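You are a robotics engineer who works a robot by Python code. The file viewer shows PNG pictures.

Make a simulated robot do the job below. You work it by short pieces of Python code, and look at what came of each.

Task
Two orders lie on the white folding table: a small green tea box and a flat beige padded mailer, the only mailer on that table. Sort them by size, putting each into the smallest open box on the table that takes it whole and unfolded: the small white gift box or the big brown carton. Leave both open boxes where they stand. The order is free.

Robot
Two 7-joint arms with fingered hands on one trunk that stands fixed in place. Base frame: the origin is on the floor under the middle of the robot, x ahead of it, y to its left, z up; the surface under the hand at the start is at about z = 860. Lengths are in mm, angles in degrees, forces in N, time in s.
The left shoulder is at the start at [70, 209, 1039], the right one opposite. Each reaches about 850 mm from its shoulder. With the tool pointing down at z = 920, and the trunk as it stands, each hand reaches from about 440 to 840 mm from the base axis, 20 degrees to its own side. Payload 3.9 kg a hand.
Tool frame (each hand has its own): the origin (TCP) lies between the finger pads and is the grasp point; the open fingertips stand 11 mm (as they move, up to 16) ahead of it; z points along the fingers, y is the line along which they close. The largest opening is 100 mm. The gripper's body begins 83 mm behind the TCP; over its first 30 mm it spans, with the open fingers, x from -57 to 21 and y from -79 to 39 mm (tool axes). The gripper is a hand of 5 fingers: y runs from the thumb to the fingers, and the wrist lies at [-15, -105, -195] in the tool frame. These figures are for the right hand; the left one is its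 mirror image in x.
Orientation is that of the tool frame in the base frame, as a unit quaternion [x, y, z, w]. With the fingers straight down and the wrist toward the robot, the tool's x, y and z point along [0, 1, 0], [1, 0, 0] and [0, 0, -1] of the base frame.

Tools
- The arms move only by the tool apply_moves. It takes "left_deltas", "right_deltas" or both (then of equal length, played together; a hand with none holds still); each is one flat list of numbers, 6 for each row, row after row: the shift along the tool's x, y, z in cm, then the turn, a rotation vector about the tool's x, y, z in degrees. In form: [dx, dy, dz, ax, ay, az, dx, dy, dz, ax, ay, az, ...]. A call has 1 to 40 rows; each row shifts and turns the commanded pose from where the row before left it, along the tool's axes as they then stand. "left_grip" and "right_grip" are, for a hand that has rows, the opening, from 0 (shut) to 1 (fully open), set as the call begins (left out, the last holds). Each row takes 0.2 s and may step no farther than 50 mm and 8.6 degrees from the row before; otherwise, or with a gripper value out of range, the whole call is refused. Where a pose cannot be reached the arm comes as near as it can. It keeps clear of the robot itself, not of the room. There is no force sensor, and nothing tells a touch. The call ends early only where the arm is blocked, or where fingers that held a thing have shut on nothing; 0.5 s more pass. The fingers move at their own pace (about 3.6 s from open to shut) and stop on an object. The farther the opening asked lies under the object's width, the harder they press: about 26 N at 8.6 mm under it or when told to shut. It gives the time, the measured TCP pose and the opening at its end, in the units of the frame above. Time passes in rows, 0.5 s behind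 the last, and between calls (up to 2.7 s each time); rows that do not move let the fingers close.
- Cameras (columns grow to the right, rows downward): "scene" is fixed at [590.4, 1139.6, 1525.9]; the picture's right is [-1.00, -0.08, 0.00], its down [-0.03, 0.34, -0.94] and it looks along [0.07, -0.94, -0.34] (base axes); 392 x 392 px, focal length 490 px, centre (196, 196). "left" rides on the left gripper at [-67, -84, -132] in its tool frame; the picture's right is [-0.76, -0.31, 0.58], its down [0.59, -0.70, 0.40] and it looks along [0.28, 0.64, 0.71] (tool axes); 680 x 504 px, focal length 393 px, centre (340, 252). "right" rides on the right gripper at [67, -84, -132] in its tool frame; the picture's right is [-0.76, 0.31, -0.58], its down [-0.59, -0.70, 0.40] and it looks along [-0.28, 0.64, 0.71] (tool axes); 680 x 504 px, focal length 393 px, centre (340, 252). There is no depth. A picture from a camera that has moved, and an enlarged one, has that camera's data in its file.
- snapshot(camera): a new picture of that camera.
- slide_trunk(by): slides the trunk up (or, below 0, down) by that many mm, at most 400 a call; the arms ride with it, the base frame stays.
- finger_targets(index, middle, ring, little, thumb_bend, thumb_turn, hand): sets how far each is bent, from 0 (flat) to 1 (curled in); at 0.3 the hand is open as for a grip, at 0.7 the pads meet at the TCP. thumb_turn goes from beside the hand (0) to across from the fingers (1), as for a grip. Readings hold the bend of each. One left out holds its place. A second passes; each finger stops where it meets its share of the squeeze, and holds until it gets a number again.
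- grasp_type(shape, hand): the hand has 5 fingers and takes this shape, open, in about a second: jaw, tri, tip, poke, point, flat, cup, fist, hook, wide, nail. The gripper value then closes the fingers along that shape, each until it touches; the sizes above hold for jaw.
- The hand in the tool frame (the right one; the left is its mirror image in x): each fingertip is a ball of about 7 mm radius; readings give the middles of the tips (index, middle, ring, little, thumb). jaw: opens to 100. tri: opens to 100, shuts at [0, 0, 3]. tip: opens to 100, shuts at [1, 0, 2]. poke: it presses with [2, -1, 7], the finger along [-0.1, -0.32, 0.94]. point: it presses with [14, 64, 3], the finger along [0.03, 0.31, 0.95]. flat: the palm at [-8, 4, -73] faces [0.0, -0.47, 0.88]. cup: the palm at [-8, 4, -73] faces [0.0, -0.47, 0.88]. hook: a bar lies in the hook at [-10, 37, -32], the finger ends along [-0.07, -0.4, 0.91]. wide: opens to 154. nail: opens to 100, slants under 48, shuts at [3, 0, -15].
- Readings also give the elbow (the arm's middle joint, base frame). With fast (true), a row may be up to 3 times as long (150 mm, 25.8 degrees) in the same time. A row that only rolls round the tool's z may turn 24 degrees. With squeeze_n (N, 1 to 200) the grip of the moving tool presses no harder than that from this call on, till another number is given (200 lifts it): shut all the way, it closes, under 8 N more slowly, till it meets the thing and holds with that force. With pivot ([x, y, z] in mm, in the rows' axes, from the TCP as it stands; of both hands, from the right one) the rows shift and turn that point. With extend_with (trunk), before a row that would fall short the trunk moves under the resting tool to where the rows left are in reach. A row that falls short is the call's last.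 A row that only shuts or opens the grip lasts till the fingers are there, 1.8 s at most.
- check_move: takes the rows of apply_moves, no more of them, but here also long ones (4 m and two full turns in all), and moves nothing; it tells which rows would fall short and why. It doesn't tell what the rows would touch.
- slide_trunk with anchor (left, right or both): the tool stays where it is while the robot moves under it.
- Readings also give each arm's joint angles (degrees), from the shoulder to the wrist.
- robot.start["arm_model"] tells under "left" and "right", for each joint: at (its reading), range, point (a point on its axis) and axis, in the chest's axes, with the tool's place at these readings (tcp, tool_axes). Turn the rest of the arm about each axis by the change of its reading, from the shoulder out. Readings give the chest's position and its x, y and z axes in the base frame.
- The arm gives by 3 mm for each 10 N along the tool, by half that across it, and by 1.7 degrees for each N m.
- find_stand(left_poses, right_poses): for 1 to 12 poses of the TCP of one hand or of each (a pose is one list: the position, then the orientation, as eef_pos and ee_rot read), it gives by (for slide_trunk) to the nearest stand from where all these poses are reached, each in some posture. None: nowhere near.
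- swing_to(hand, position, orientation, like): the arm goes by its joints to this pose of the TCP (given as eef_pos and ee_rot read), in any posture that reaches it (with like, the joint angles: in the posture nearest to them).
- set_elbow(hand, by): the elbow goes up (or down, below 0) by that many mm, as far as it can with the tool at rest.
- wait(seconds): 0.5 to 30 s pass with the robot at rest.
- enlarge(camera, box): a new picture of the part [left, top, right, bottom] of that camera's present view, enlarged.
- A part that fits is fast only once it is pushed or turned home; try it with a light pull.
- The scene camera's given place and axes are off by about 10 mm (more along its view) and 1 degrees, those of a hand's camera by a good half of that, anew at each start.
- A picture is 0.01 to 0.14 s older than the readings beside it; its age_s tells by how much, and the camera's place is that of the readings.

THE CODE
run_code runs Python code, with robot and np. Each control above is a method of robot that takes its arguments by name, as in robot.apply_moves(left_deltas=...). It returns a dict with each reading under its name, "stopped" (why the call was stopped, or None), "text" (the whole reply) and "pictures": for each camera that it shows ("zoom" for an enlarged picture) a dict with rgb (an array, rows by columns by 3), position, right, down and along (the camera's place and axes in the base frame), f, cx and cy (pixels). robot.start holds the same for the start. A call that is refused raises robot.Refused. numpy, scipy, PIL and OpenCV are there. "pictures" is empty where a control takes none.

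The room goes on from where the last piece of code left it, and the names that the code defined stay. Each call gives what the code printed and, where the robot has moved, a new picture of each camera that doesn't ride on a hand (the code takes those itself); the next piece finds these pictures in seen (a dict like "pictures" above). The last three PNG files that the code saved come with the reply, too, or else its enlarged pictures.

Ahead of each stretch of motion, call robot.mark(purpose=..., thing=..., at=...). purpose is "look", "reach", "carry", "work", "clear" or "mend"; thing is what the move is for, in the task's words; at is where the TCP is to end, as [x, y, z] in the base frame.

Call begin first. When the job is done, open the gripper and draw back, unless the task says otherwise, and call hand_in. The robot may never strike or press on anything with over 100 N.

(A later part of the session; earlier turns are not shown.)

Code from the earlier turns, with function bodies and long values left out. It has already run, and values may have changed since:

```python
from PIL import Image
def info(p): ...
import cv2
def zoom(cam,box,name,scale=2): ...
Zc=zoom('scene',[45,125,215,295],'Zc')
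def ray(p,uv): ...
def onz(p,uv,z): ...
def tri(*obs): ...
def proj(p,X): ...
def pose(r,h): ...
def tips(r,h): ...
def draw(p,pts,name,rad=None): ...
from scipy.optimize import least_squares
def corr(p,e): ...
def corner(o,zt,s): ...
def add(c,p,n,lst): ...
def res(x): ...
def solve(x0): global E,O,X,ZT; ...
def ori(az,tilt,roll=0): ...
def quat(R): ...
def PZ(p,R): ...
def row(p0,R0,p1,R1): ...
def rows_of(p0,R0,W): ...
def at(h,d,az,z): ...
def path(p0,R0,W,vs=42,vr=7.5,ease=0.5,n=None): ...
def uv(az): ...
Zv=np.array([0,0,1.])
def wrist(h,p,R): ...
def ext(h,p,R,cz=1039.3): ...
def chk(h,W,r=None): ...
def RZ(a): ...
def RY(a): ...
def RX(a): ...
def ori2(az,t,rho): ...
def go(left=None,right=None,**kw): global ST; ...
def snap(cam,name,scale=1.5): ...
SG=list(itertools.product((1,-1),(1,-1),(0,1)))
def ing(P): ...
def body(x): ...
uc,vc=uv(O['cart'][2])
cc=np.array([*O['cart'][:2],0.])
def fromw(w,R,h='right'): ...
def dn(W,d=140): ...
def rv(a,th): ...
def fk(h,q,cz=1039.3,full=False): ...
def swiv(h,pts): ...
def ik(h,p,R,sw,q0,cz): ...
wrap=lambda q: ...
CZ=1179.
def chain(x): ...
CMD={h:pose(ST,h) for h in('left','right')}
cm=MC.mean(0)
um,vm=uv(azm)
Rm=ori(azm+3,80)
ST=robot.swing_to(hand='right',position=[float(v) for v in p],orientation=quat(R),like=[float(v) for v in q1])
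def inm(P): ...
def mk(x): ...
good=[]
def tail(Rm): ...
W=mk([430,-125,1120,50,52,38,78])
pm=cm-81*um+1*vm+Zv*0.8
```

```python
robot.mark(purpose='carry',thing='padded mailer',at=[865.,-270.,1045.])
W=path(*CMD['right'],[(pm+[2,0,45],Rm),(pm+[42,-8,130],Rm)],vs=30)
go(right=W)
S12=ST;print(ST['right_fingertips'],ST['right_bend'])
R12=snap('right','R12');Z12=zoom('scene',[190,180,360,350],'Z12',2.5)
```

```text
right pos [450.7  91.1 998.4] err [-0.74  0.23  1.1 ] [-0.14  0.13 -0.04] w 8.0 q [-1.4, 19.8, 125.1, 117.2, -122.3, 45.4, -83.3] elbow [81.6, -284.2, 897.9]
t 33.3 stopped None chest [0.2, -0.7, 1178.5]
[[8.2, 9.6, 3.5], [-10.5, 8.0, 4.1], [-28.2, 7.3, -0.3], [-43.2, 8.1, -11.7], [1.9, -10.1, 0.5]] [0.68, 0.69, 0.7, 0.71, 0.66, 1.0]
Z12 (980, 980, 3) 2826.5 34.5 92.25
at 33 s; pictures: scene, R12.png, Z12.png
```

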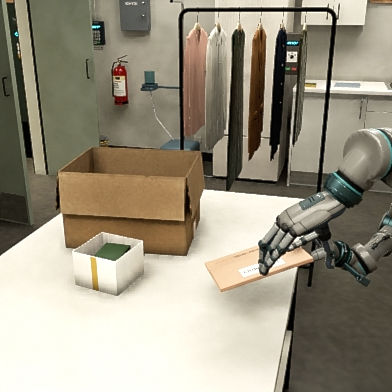

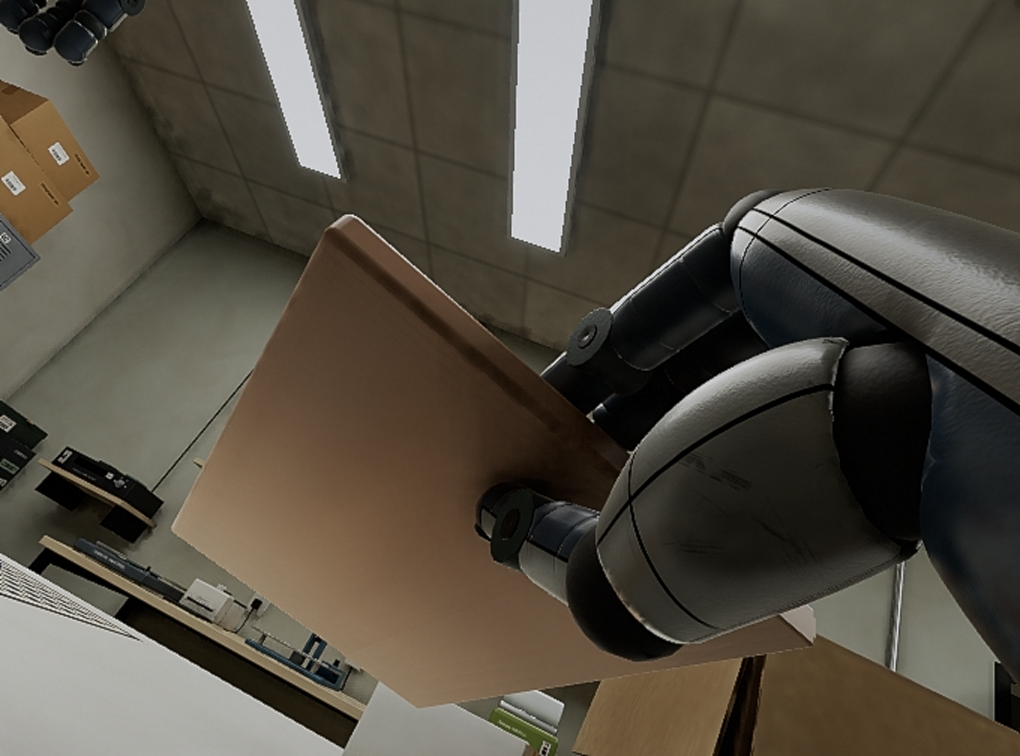

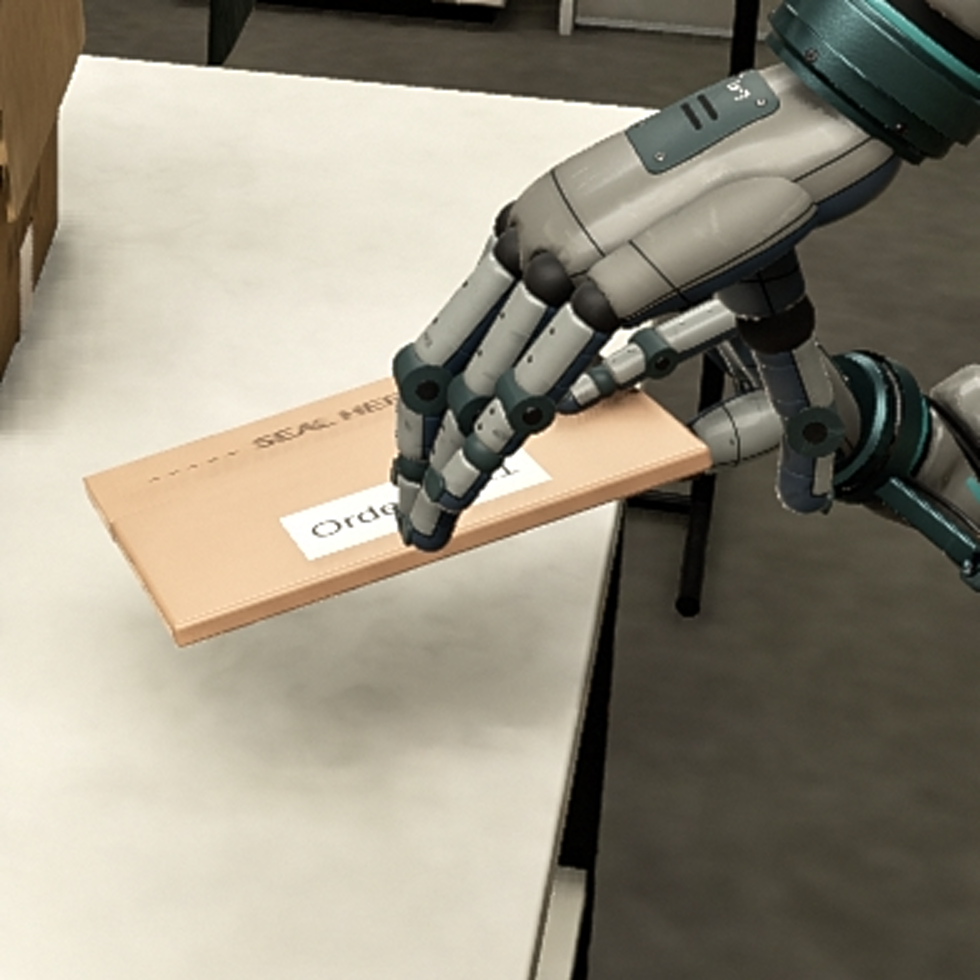

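```python
MB0=np.array([[s[0]*109.7,s[1]*74,(s[2]-.5)*11] for s in SG])
def fitmail(ob,c0,az0,pitch0):
    def b(x): return x[:3]+MB0@(RZ(x[3])@RY(x[4])@RX(x[5])).T
    f=least_squares(lambda x:np.concatenate([(proj(corr(p,E[c]),b(x)[SG.index(s)])-u)/p['f']*np.linalg.norm(x[:3]-p['position']) for c,p,s,u in ob]),np.r_[c0,az0,pitch0,0])
    print(f.x,f.fun);return b(f.x)
p12,R12_=pose(S12,'right')
B=fitmail([(0,Z12,(1,-1,1),(83,479)),(0,Z12,(1,1,1),(173,629)),(0,Z12,(1,1,0),(181,649)),(0,Z12,(-1,1,1),(708,444)),(2,R12,(-1,1,1),(349,209)),(2,R12,(1,1,0),(171,529)),(2,R12,(1,-1,0),(417,708)),(2,R12,(-1,-1,0),(816,645))],p12+80*um,18,10)
MB=(B-p12)@R12_;print(np.c_[SG,MB])
def inc(P): P=np.atleast_2d(P)-cc;return np.c_[P@uc,P@vc,P[:,2]]
def dcart(P):
    g=inc(P);o=[]
    for c,h in[((-180,0),(3,138)),((180,0),(3,138)),((0,135.5),(183,3)),((0,-135.5),(183,3))]:
        q=np.abs(g-[*c,981])-[*h,121];o.append(np.linalg.norm(np.maximum(q,0),axis=1))
    return np.min(o,0)
gr=np.array([(a,b) for a in np.linspace(0,1,30) for b in np.linspace(0,1,20)])
def mpts(MB): 
    o=MB[SG.index((-1,-1,0))];return o+gr[:,:1]*(MB[SG.index((1,-1,0))]-o)+gr[:,1:]*(MB[SG.index((-1,1,0))]-o)
HS=np.array([[-15,-105,-195,55],[-15,-85,-168,48],[-15,-62,-138,41],[70,-90,-140,24],[0,-38,-78,20],[0,-62,-20,10],[-45,-10,-105,22],[-50,20,-85,14]])
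def report(W,MB=MB):
    for p,R in W:
        M=p+mpts(MB)@R.T
        print(p.round(),'ext',round(ext('right',p,R,CZ)),'mail',dcart(M).min().round(),M[:,2].min().round(),'hand',(dcart(p+HS[:,:3]@R.T)-HS[:,3]).round())
over=fromw(cc-222*uc+10*vc+Zv*1222,ori(-10,42))
W=path(*CMD['right'],[([535,60,1130],ori(14,78)),([630,-40,1225],ori(2,76)),([770,-215,1235],ori(-9,70)),over],vs=40,vr=7)
report(W)
print(inc(over[0]+MB@over[1].T));print(chk('right',W+tail(Rm)[-2:]))
```

```text
[527.48 115.48 978.99  17.44  13.08   5.57] [ 0.02 -1.3  -0.49 -0.78 -1.04  1.45  1.01  1.13  1.5  -1.34 -0.71  1.01  0.33 -0.02 -0.99  0.76]
[[  1.     1.     0.    62.08  -7.86 196.74]
 [  1.     1.     1.    60.83   3.06 197.22]
 [  1.    -1.     0.   -84.68 -24.12 186.59]
 [  1.    -1.     1.   -85.92 -13.2  187.07]
 [ -1.     1.     0.    75.95   3.38 -21.94]
 [ -1.     1.     1.    74.7   14.3  -21.45]
 [ -1.    -1.     0.   -70.81 -12.88 -32.08]
 [ -1.    -1.     1.   -72.05  -1.96 -31.6 ]]
[ 461.   90. 1015.] ext 372 mail 207.0 958.0 hand [409. 392. 374. 456. 361. 339. 342. 328.]
[ 476.   87. 1042.] ext 363 mail 196.0 984.0 hand [397. 380. 361. 443. 348. 326. 328. 315.]
[ 496.   80. 1075.] ext 354 mail 179.0 1015.0 hand [380. 362. 343. 424. 329. 307. 310. 296.]
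[ 517.   70. 1106.] ext 349 mail 159.0 1045.0 hand [362. 343. 323. 403. 308. 285. 290. 278.]
[ 540.   57. 1136.] ext 350 mail 136.0 1073.0 hand [342. 323. 302. 381. 285. 261. 272. 262.]
[ 561.   40. 1164.] ext 352 mail 110.0 1100.0 hand [322. 303. 282. 356. 263. 235. 257. 250.]
[ 581.   18. 1189.] ext 356 mail 88.0 1125.0 hand [303. 284. 263. 332. 243. 209. 244. 240.]
[ 602.   -7. 1211.] ext 363 mail 69.0 1145.0 hand [284. 265. 245. 306. 223. 184. 232. 232.]
[ 626.  -35. 1224.] ext 373 mail 57.0 1156.0 hand [262. 243. 224. 277. 200. 156. 218. 220.]
[ 651.  -65. 1228.] ext 387 mail 55.0 1157.0 hand [238. 219. 200. 245. 175. 126. 199. 205.]
[ 673.  -97. 1230.] ext 401 mail 59.0 1157.0 hand [216. 197. 178. 213. 152. 101. 184. 193.]
[ 696. -129. 1232.] ext 416 mail 62.0 1156.0 hand [195. 177. 160. 184. 136.  84. 171. 183.]
[ 719. -161. 1234.] ext 435 mail 64.0 1155.0 hand [174. 157. 142. 156. 122.  74. 159. 175.]
[ 744. -191. 1235.] ext 457 mail 64.0 1153.0 hand [152. 137. 125. 131. 112.  70. 149. 169.]
[ 773. -217. 1235.] ext 485 mail 68.0 1148.0 hand [131. 118. 109. 109. 106.  74. 143. 168.]
[ 803. -238. 1222.] ext 514 mail 65.0 1121.0 hand [111. 100.  95.  91. 100.  76. 135. 162.]
[ 829. -253. 1201.] ext 540 mail 51.0 1081.0 hand [ 96.  86.  82.  79.  92.  78. 125. 155.]
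[ 850. -263. 1178.] ext 565 mail 45.0 1042.0 hand [ 83.  74.  74.  71.  90.  83. 120. 151.]
[ 865. -269. 1159.] ext 586 mail 42.0 1011.0 hand [ 75.  68.  69.  67.  91.  90. 119. 147.]
[ 875. -272. 1147.] ext 600 mail 42.0 993.0 hand [ 71.  66.  68.  66.  95.  97. 121. 138.]
[[ 118.5    53.19  996.02]
 [ 126.77   51.11 1002.97]
 [  85.02  -90.93  992.68]
 [  93.29  -93.02  999.62]
 [ -17.38   80.81 1166.05]
 [  -9.11   78.73 1172.99]
 [ -50.86  -63.32 1162.7 ]
 [ -42.59  -65.4  1169.65]]
every row is in reach
at 33 s; pictures: scene
```

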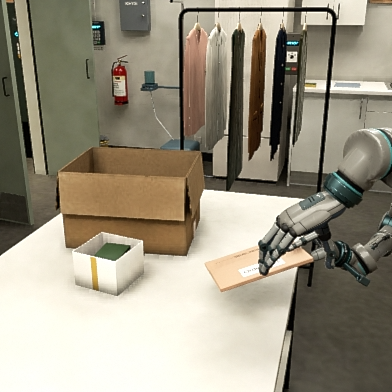

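```python
def final(az,t,rho,v):
    R=ori2(az,t,rho);p,_=fromw(cc-197*uc+v*vc+Zv*1180,R);p=p+Zv*(868-(p+MB@R.T)[:,2].min());return p,R
for az,t,rho in[(-2,27,0),(-5,27,0)]:
    F=final(az,t,rho,0);report([F]);print(inc(F[0]+MB@F[1].T)[::2])
    over=fromw(cc-222*uc+0*vc+Zv*1218,ori(az,41))
    W=path(*CMD['right'],[([535,60,1130],ori(14,78)),([630,-40,1222],ori(2,76)),([770,-215,1232],ori(-7,70)),over],vs=38,vr=7)
    c=chk('right',W+[F,fromw(cc-197*uc+Zv*1190,ori(az,12))]);print(c)
    if c.startswith('every'): break
else: raise RuntimeError
report(W[-6:])
robot.mark(purpose='carry',thing='padded mailer',at=[float(v) for v in F[0]])
go(right=W)
S13=ST;print(ST['right_fingertips'],ST['right_bend'])
R13=snap('right','R13');Z13=zoom('scene',[60,70,240,250],'Z13',2.5)
```

```text
[ 874. -253. 1047.] ext 623 mail 35.0 868.0 hand [17.  9. 18.  8. 72. 87. 90. 94.]
[[  64.34   87.41  868.  ]
 [  51.03  -59.98  869.66]
 [ -25.39   97.77 1067.94]
 [ -38.7   -49.62 1069.6 ]]
right hand would fall short: row 23 (row 23: joint 7 at its end (1 is at the shoulder); short by 18.0 mm and 6.0 degrees; another posture of the arm reaches the last pose; with extend_with the robot looks for a place from which the rows are in reach)
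[ 874. -263. 1047.] ext 623 mail 44.0 868.0 hand [17.  9. 19. 11. 73. 88. 84. 86.]
[[  68.56   73.62  868.  ]
 [  47.55  -72.88  869.66]
 [ -20.51   88.65 1067.94]
 [ -41.52  -57.84 1069.6 ]]
every row is in reach
[ 780. -221. 1231.] ext 490 mail 61.0 1142.0 hand [125. 112. 104. 105. 102.  72. 139. 164.]
[ 808. -238. 1215.] ext 518 mail 53.0 1110.0 hand [106.  95.  89.  88.  94.  73. 129. 157.]
[ 831. -250. 1193.] ext 542 mail 52.0 1070.0 hand [ 92.  81.  77.  76.  87.  74. 120. 150.]
[ 850. -257. 1170.] ext 566 mail 51.0 1031.0 hand [ 80.  70.  69.  67.  84.  79. 116. 148.]
[ 865. -261. 1151.] ext 586 mail 50.0 1001.0 hand [ 72.  64.  64.  62.  86.  87. 116. 144.]
[ 874. -263. 1140.] ext 600 mail 49.0 983.0 hand [ 67.  61.  63.  61.  89.  93. 118. 135.]
right pos [ 874.6 -264.3 1138.5] err [ 0.57 -1.13 -1.35] [0.26 0.25 0.16] w 5.0 q [85.5, 28.2, 110.3, 45.2, 23.3, 34.2, -146.0] elbow [337.6, -318.5, 1168.1]
t 37.9 stopped None chest [0.3, -0.5, 1178.1]
[[4.0, 8.9, 2.0], [-11.7, 7.3, 2.8], [-26.7, 7.5, -0.8], [-41.9, 6.5, -11.8], [-0.6, -11.3, 1.8]] [0.69, 0.7, 0.7, 0.71, 0.66, 1.0]
Z13 (980, 980, 3) 2669.5 740.5 686.0
at 38 s; pictures: scene, R13.png, Z13.png
```

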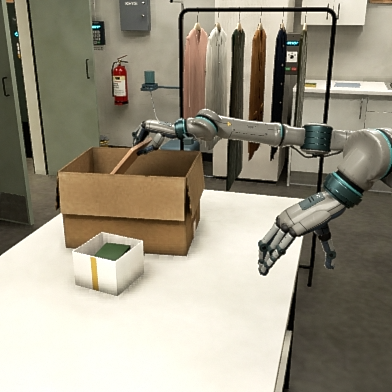

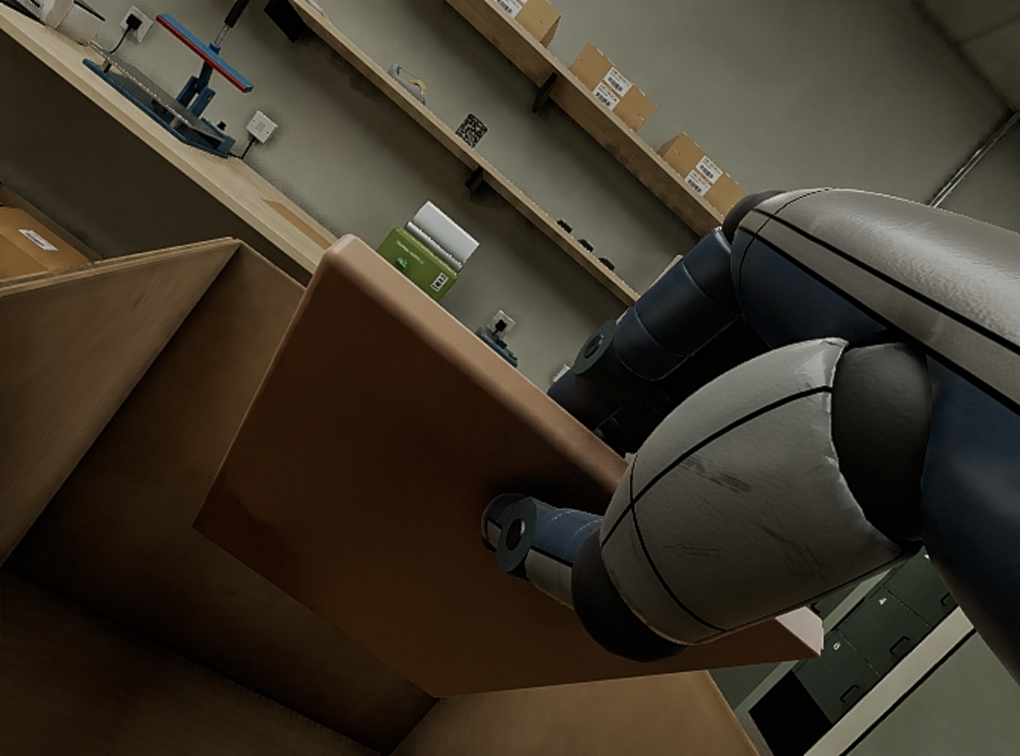

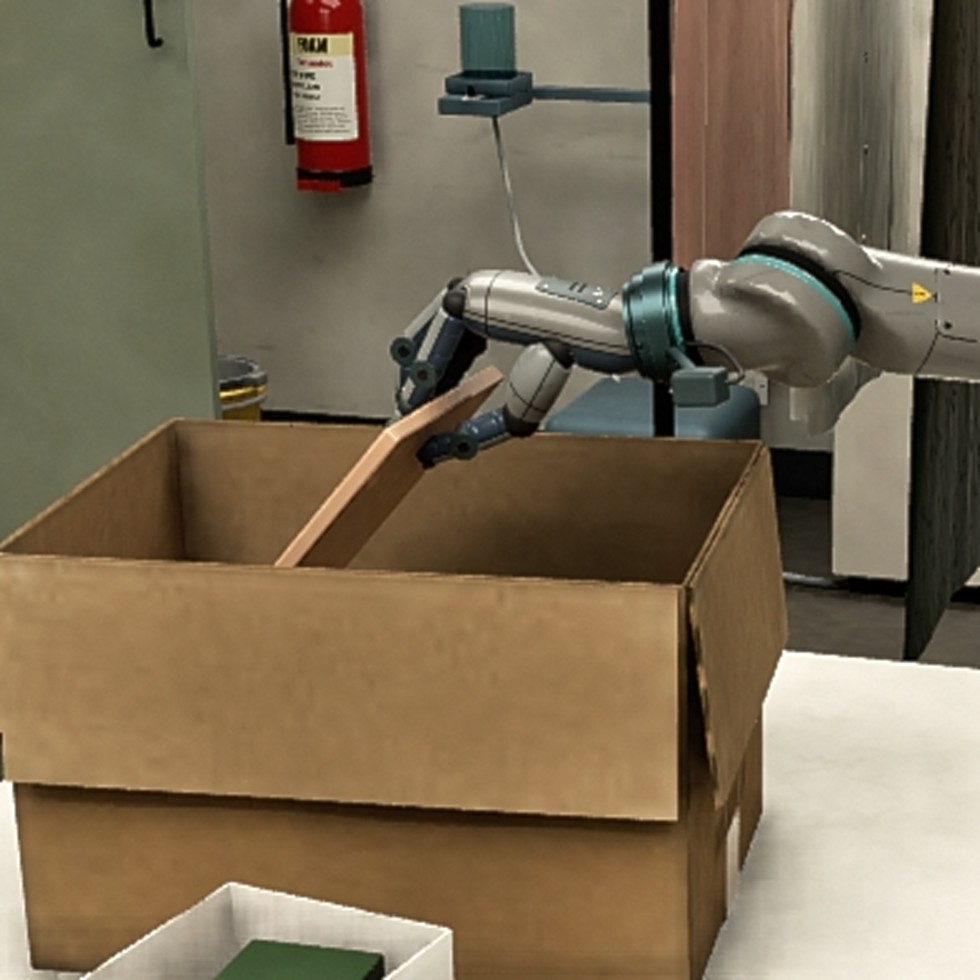

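```python
p13,R13_=pose(S13,'right')
B=fitmail([(0,Z13,(-1,1,1),(383,429)),(0,Z13,(-1,-1,1),(491,366)),(0,Z13,(-1,-1,0),(504,377)),(2,R13,(-1,1,1),(348,229)),(2,R13,(1,1,0),(192,526)),(2,R13,(1,-1,0),(437,698)),(2,R13,(-1,-1,0),(823,656))],p13+80*R13_[:,2],-5,50)
MB=(B-p13)@R13_;print(np.c_[SG,MB])
print(proj(corr(R13,E[2]),corner(O['cart'],ZT,(1,1,1))),(236,236))
Zq=zoom('scene',[160,95,250,185],'Zq',2.5)
im=Zq['rgb'].copy();q=corr(Zq,E[0])
for s in HS:
    Xw=p13+R13_@s[:3];u=proj(q,Xw);cv2.circle(im,(int(u[0]),int(u[1])),int(q['f']*s[3]/((Xw-q['position'])@q['along'])),(255,0,0),1)
a,b=[tuple(proj(q,cc-180*uc+v*vc+Zv*1102).astype(int).tolist()) for v in(-138,138)];cv2.line(im,a,b,(0,0,255),1)
Image.fromarray(im).save('Zq.png')
for t in[22,24,26]:
    F=final(-6,t,0,0);report([F],MB);print(inc(F[0]+MB@F[1].T)[:4:2])
```

```text
[ 927.2  -277.93 1075.36  -12.4    49.     -0.02] [ 0.72  0.33 -0.97 -0.92 -0.38  0.45  0.25 -1.16  0.6   1.18  0.24 -0.32 -0.65  1.03]
[[  1.     1.     0.    54.66   1.15 198.66]
 [  1.     1.     1.    53.61  12.1  198.56]
 [  1.    -1.     0.   -92.05 -13.15 185.49]
 [  1.    -1.     1.   -93.11  -2.21 185.39]
 [ -1.     1.     0.    74.29   1.02 -19.86]
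 [ -1.     1.     1.    73.23  11.97 -19.96]
 [ -1.    -1.     0.   -72.42 -13.28 -33.03]
 [ -1.    -1.     1.   -73.48  -2.33 -33.13]]
[236.07 234.88] (236, 236)
Zq (980, 980, 3) 5339.0 392.0 1099.75
[ 862. -265. 1052.] ext 624 mail 48.0 868.0 hand [37. 26. 27. 25. 67. 76. 86. 85.]
[[ 51.08  62.13 868.  ]
 [ 28.42 -83.97 874.85]]
[ 867. -265. 1049.] ext 623 mail 48.0 868.0 hand [29. 19. 23. 19. 69. 81. 84. 84.]
[[ 62.27  61.79 868.  ]
 [ 39.39 -84.3  874.21]]
[ 872. -266. 1046.] ext 623 mail 48.0 868.0 hand [20. 11. 19. 13. 72. 86. 82. 83.]
[[ 73.15  61.45 868.  ]
 [ 50.06 -84.63 873.57]]
at 38 s; pictures: Zq.png
```

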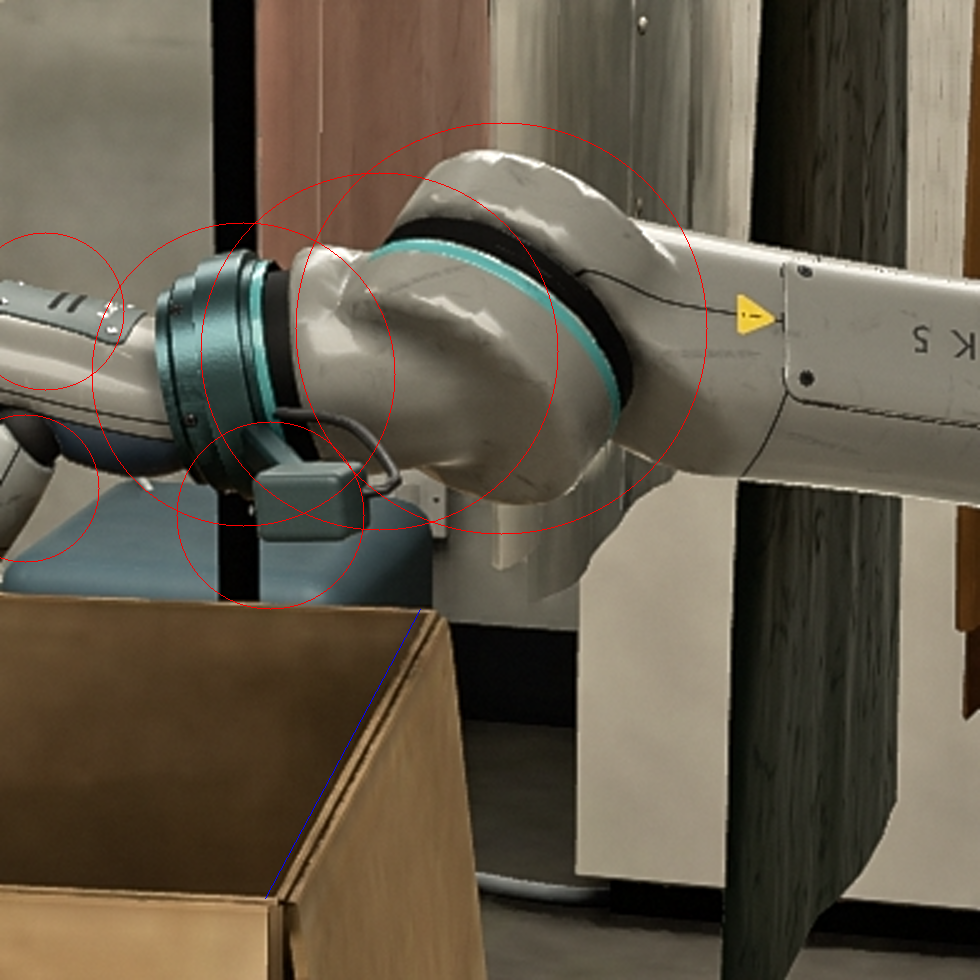

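```python
for az,rho in[(-6,2),(-7,1.5),(-7,0),(-9,0)]:
    F=final(az,26,rho,-5);F=(F[0]-Zv*0.5,F[1])
    F2=fromw(cc-197*uc-5*vc+Zv*1183,ori2(az,15,0))
    W=path(*CMD['right'],[F],vs=22,vr=4)
    c=chk('right',W+[F2]);print(az,rho,c)
    if c.startswith('every'): break
report(W+[F2],MB);print(inc(F[0]+MB@F[1].T)[::2])
robot.mark(purpose='carry',thing='padded mailer',at=[float(v) for v in F[0]])
go(right=W)
S14=ST;print(ST['right_fingertips'],ST['right_bend'])
R14=snap('right','R14');Z14=zoom('scene',[120,100,240,220],'Z14',2.5)
```

```text
-6 2 every row is in reach
[ 874. -263. 1129.] ext 601 mail 51.0 977.0 hand [ 62.  55.  57.  55.  85.  92. 112. 128.]
[ 873. -263. 1113.] ext 605 mail 49.0 955.0 hand [ 54.  46.  48.  46.  79.  90. 104. 117.]
[ 873. -264. 1092.] ext 610 mail 47.0 928.0 hand [ 43.  35.  37.  35.  73.  89.  96. 103.]
[ 872. -264. 1071.] ext 615 mail 47.0 901.0 hand [32. 23. 27. 24. 70. 87. 90. 92.]
[ 872. -264. 1054.] ext 620 mail 47.0 880.0 hand [23. 14. 20. 16. 71. 86. 83. 84.]
[ 872. -264. 1044.] ext 624 mail 47.0 867.0 hand [17.  8. 17. 12. 72. 86. 79. 81.]
[ 844. -268. 1022.] ext 623 mail 47.0 830.0 hand [27. 12. 11. 10. 56. 57. 74. 74.]
[[  72.4    70.18  867.5 ]
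 [  51.54  -76.34  868.46]
 [ -23.33   85.1  1064.35]
 [ -44.19  -61.42 1065.3 ]]
right pos [ 872.1 -262.8 1041.2] err [ 0.31  1.19 -2.53] [0.18 0.08 0.17] w 4.9 q [85.2, 17.5, 108.8, 23.7, 47.3, 35.8, -169.2] elbow [353.1, -268.9, 1164.6]
t 39.5 stopped None chest [0.3, -0.6, 1178.1]
[[4.0, 8.9, 2.0], [-11.7, 7.3, 2.8], [-27.7, 7.4, 0.0], [-41.9, 6.5, -11.8], [-0.6, -11.3, 1.8]] [0.69, 0.7, 0.7, 0.71, 0.66, 1.0]
Z14 (980, 980, 3) 4004.25 620.75 784.0
at 39 s; pictures: scene, R14.png, Z14.png
```

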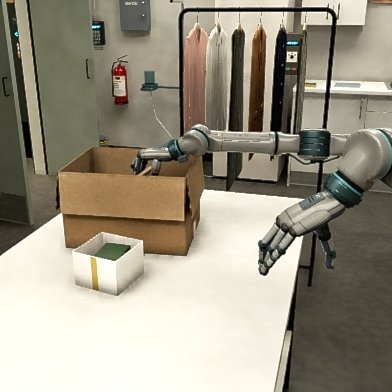

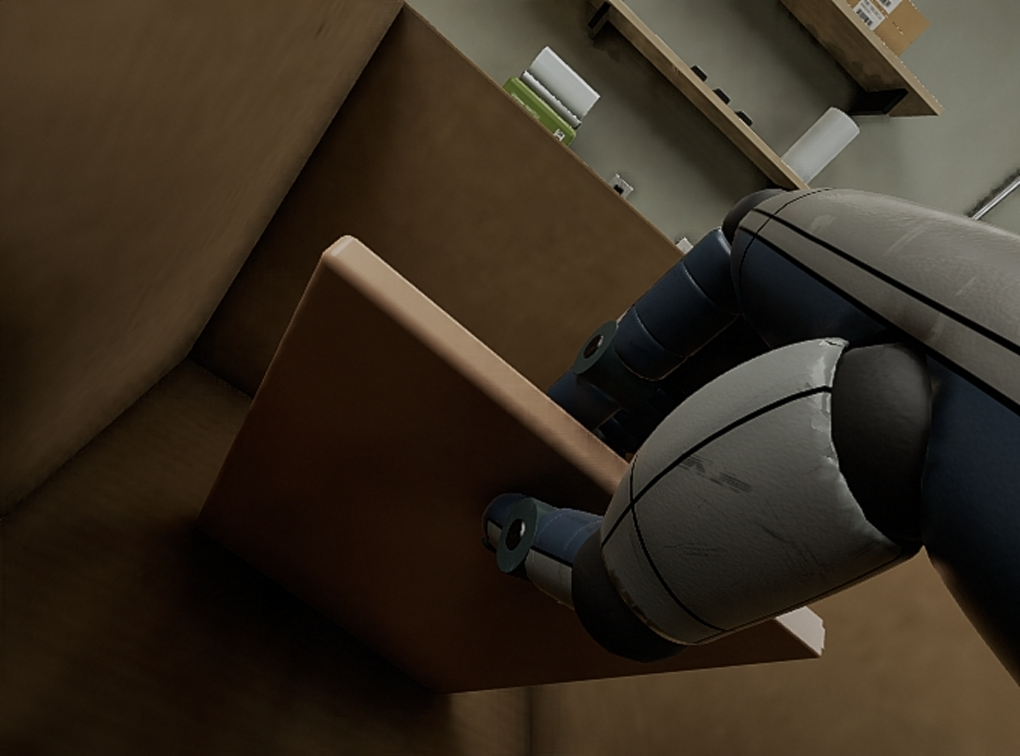

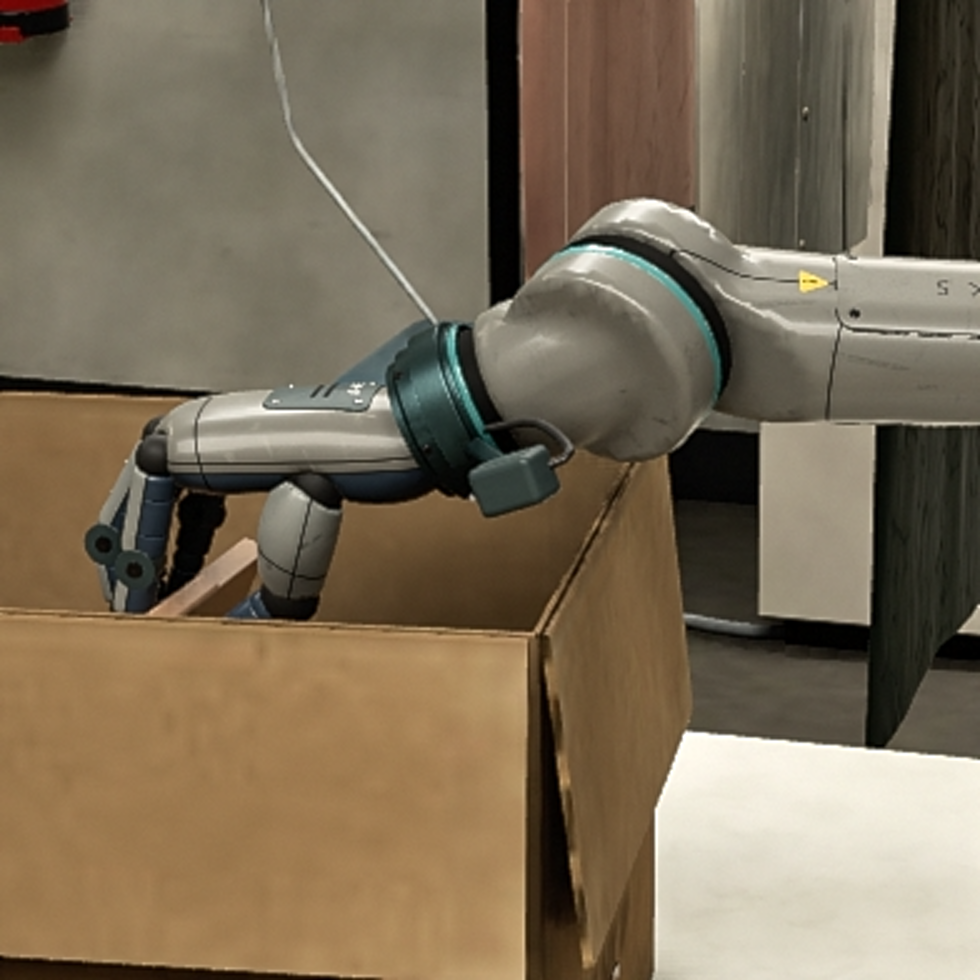

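```python
for az,rho in[(-8,0),(-10,-1),(-12,-2)]:
    F2=fromw(cc-197*uc+0*vc+Zv*1183,ori2(az,17,rho));F3=fromw(cc-197*uc+4*vc+Zv*1194,ori2(az,9,rho))
    W=path(*CMD['right'],[F2,F3],n=13)
    c=chk('right',W);print(c)
    if c.startswith('every'): break
report(W[::3],MB)
robot.mark(purpose='clear',thing='padded mailer',at=[float(v) for v in F3[0]])
go(right=W,right_grip=1.0)
S15=ST;print(inc(tips(ST,'right')),ST['right_bend'])
R15=snap('right','R15');Z15=zoom('scene',[45,100,225,280],'Z15',2.5)
```

```text
every row is in reach
[ 870. -265. 1042.] ext 623 mail 48.0 865.0 hand [17.  8. 17. 12. 71. 84. 79. 80.]
[ 861. -268. 1035.] ext 623 mail 47.0 851.0 hand [22. 10. 15. 12. 66. 75. 77. 76.]
[ 849. -269. 1027.] ext 623 mail 44.0 838.0 hand [27. 13. 13. 13. 59. 63. 76. 75.]
[ 837. -266. 1021.] ext 623 mail 47.0 828.0 hand [33. 17. 12. 14. 52. 51. 70. 76.]
[ 827. -262. 1018.] ext 624 mail 48.0 822.0 hand [38. 21. 12. 17. 45. 41. 66. 78.]
right pos [ 826.3 -261.1 1016.5] err [-0.3   0.66 -1.36] [-0.29 -0.17  0.17] w 100.1 q [97.6, 16.2, 61.8, 24.6, 89.0, 48.7, -172.1] elbow [352.0, -264.6, 1204.2]
t 42.5 stopped None chest [0.4, -0.4, 1178.1]
[[  -7.1    13.32 1025.37]
 [  -5.73   -3.92 1021.59]
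 [  -6.27  -20.8  1026.01]
 [ -15.42  -35.76 1046.02]
 [-118.68   14.69 1004.19]] [0.3, 0.3, 0.29, 0.3, 0.27, 0.98]
Z15 (980, 980, 3) 2669.5 822.0 522.75
at 42 s; pictures: scene, R15.png, Z15.png
```

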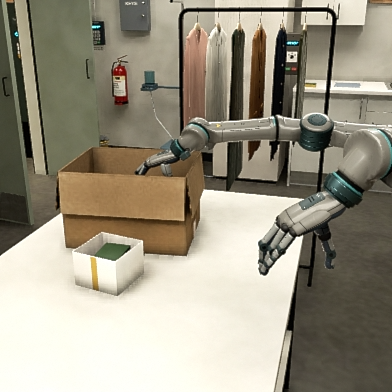

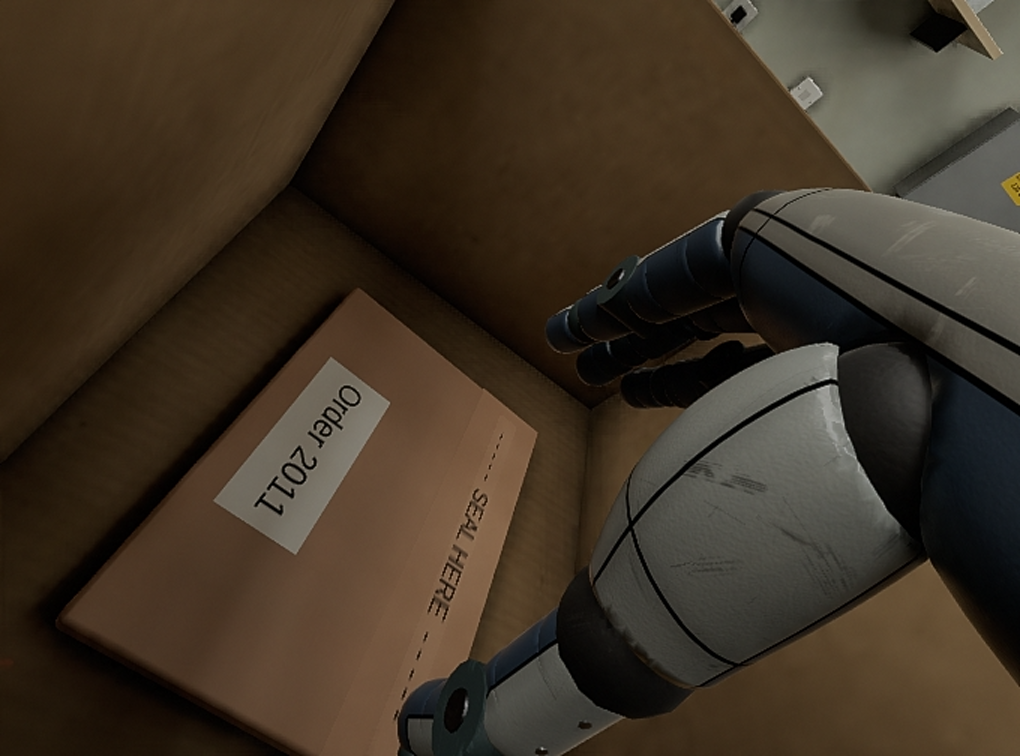

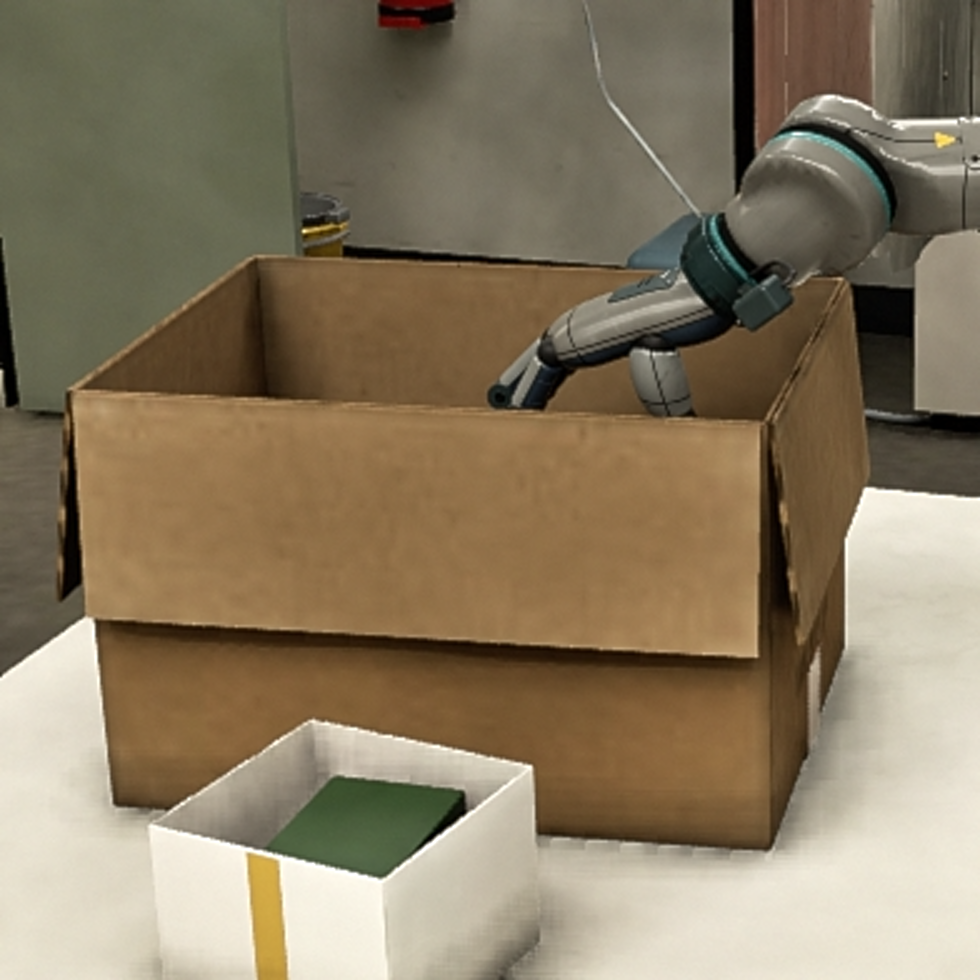

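```python
q=corr(R15,E[2]);C=np.array([onz(q,u,876) for u in[(538,432),(358,288),(57,620)]]);print(inc(C),np.linalg.norm(np.diff(C,axis=0),axis=1))
end=(np.array([640,-270,1240.]),ori(-15,30))
W=path(*CMD['right'],[fromw(cc-210*uc+Zv*1262,ori(-11,18)),([790,-272,1190],ori(-14,27)),end],vs=38)
FR=np.array(ST['right_fingertips'])
for p,R in W: print(p.round(),round(ext('right',p,R,CZ)),(dcart(p+HS[:,:3]@R.T)-HS[:,3]).min().round(),dcart(p+FR@R.T).min().round())
robot.mark(purpose='clear',thing='padded mailer',at=[float(v) for v in end[0]])
go(right=W)
Zf=zoom('scene',[45,125,215,295],'Zf')
Image.fromarray(((Zf['rgb'].astype(int)+Zc['rgb'])//2).astype('uint8')).save('blend.png')
Rf=snap('right','Rf')
```

```text
[[109.25 -83.35 876.  ]
 [121.2   63.25 876.  ]
 [-94.23  85.37 876.  ]] [147.08 216.57]
[ 832. -266. 1035.] 625 25.0 65.0
[ 837. -272. 1063.] 623 46.0 71.0
[ 838. -277. 1099.] 618 53.0 74.0
[ 832. -276. 1135.] 605 55.0 70.0
[ 813. -274. 1166.] 582 59.0 64.0
[ 787. -272. 1192.] 555 71.0 67.0
[ 756. -271. 1211.] 527 88.0 79.0
[ 723. -271. 1226.] 497 110.0 98.0
[ 687. -270. 1235.] 466 134.0 121.0
[ 658. -270. 1239.] 440 155.0 141.0
[ 640. -270. 1240.] 424 168.0 154.0
right pos [ 640.9 -268.7 1240. ] err [0.9 1.3 0. ] [ 0.23 -0.02  0.01] w 100.1 q [157.4, 49.3, 37.3, 106.1, 47.7, 62.6, -120.9] elbow [169.8, -413.2, 1355.6]
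t 45.2 stopped None chest [0.1, -0.6, 1178.3]
Zf (784, 784, 3) 2261.2 696.4 327.4
at 45 s; pictures: scene, Zf.png, blend.png, Rf.png
```

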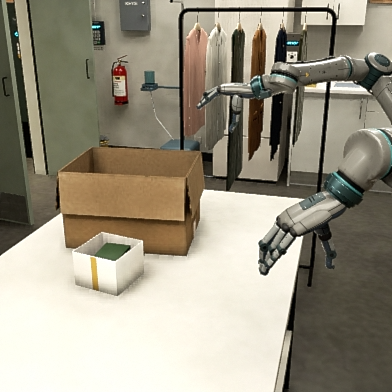

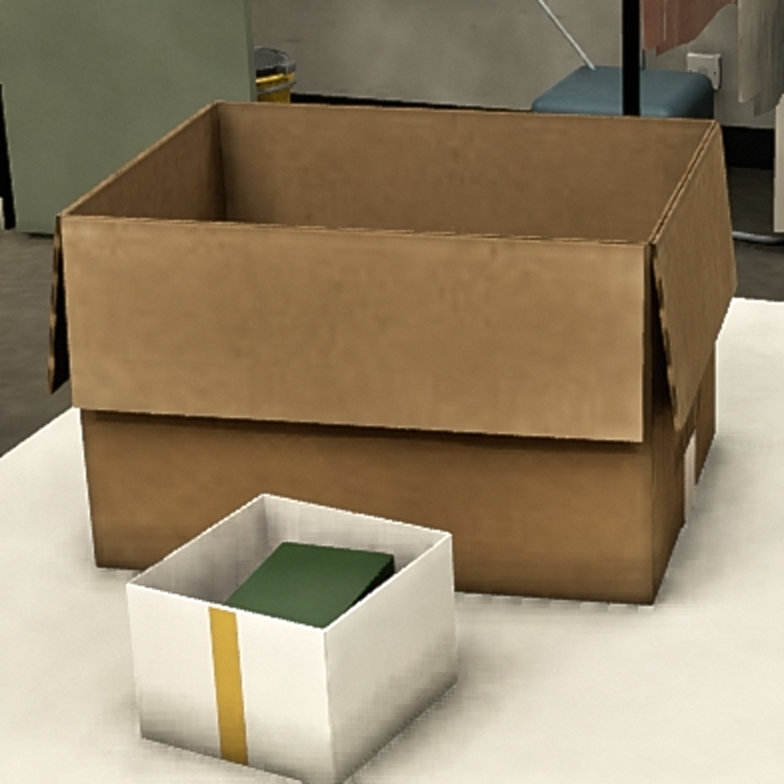

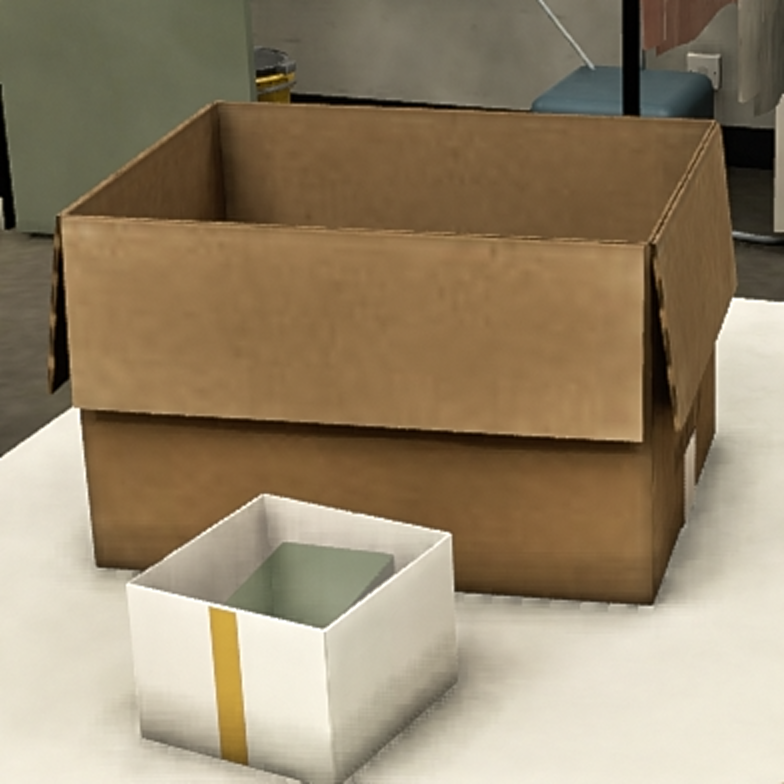

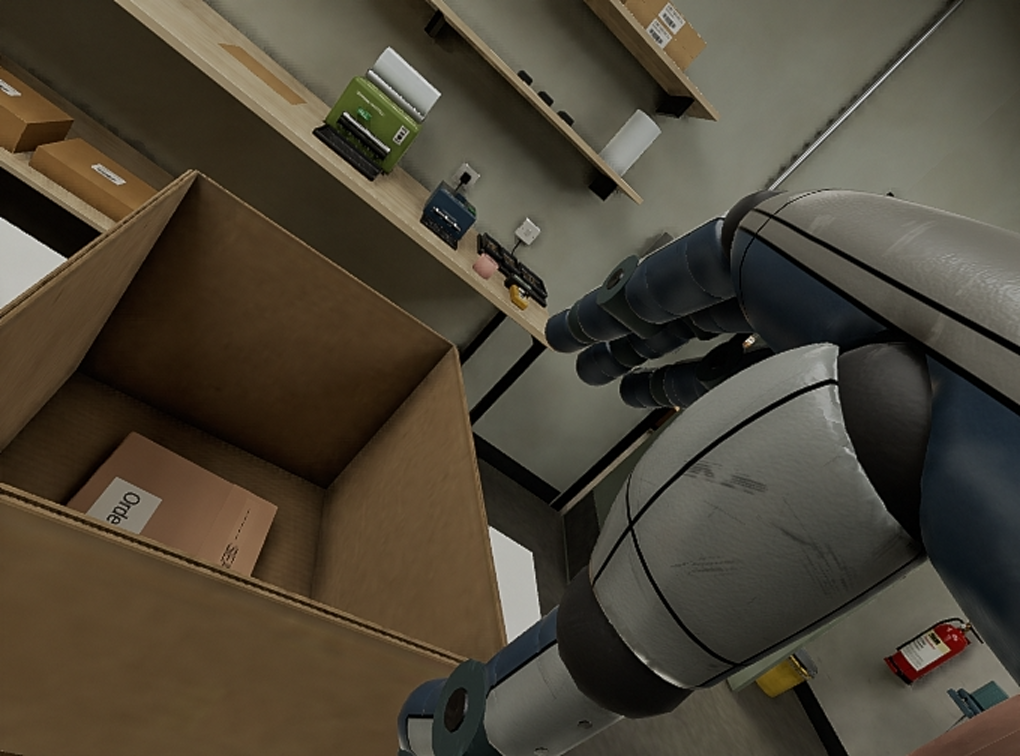

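Request:
hand_in()

```text
Handed in.
```

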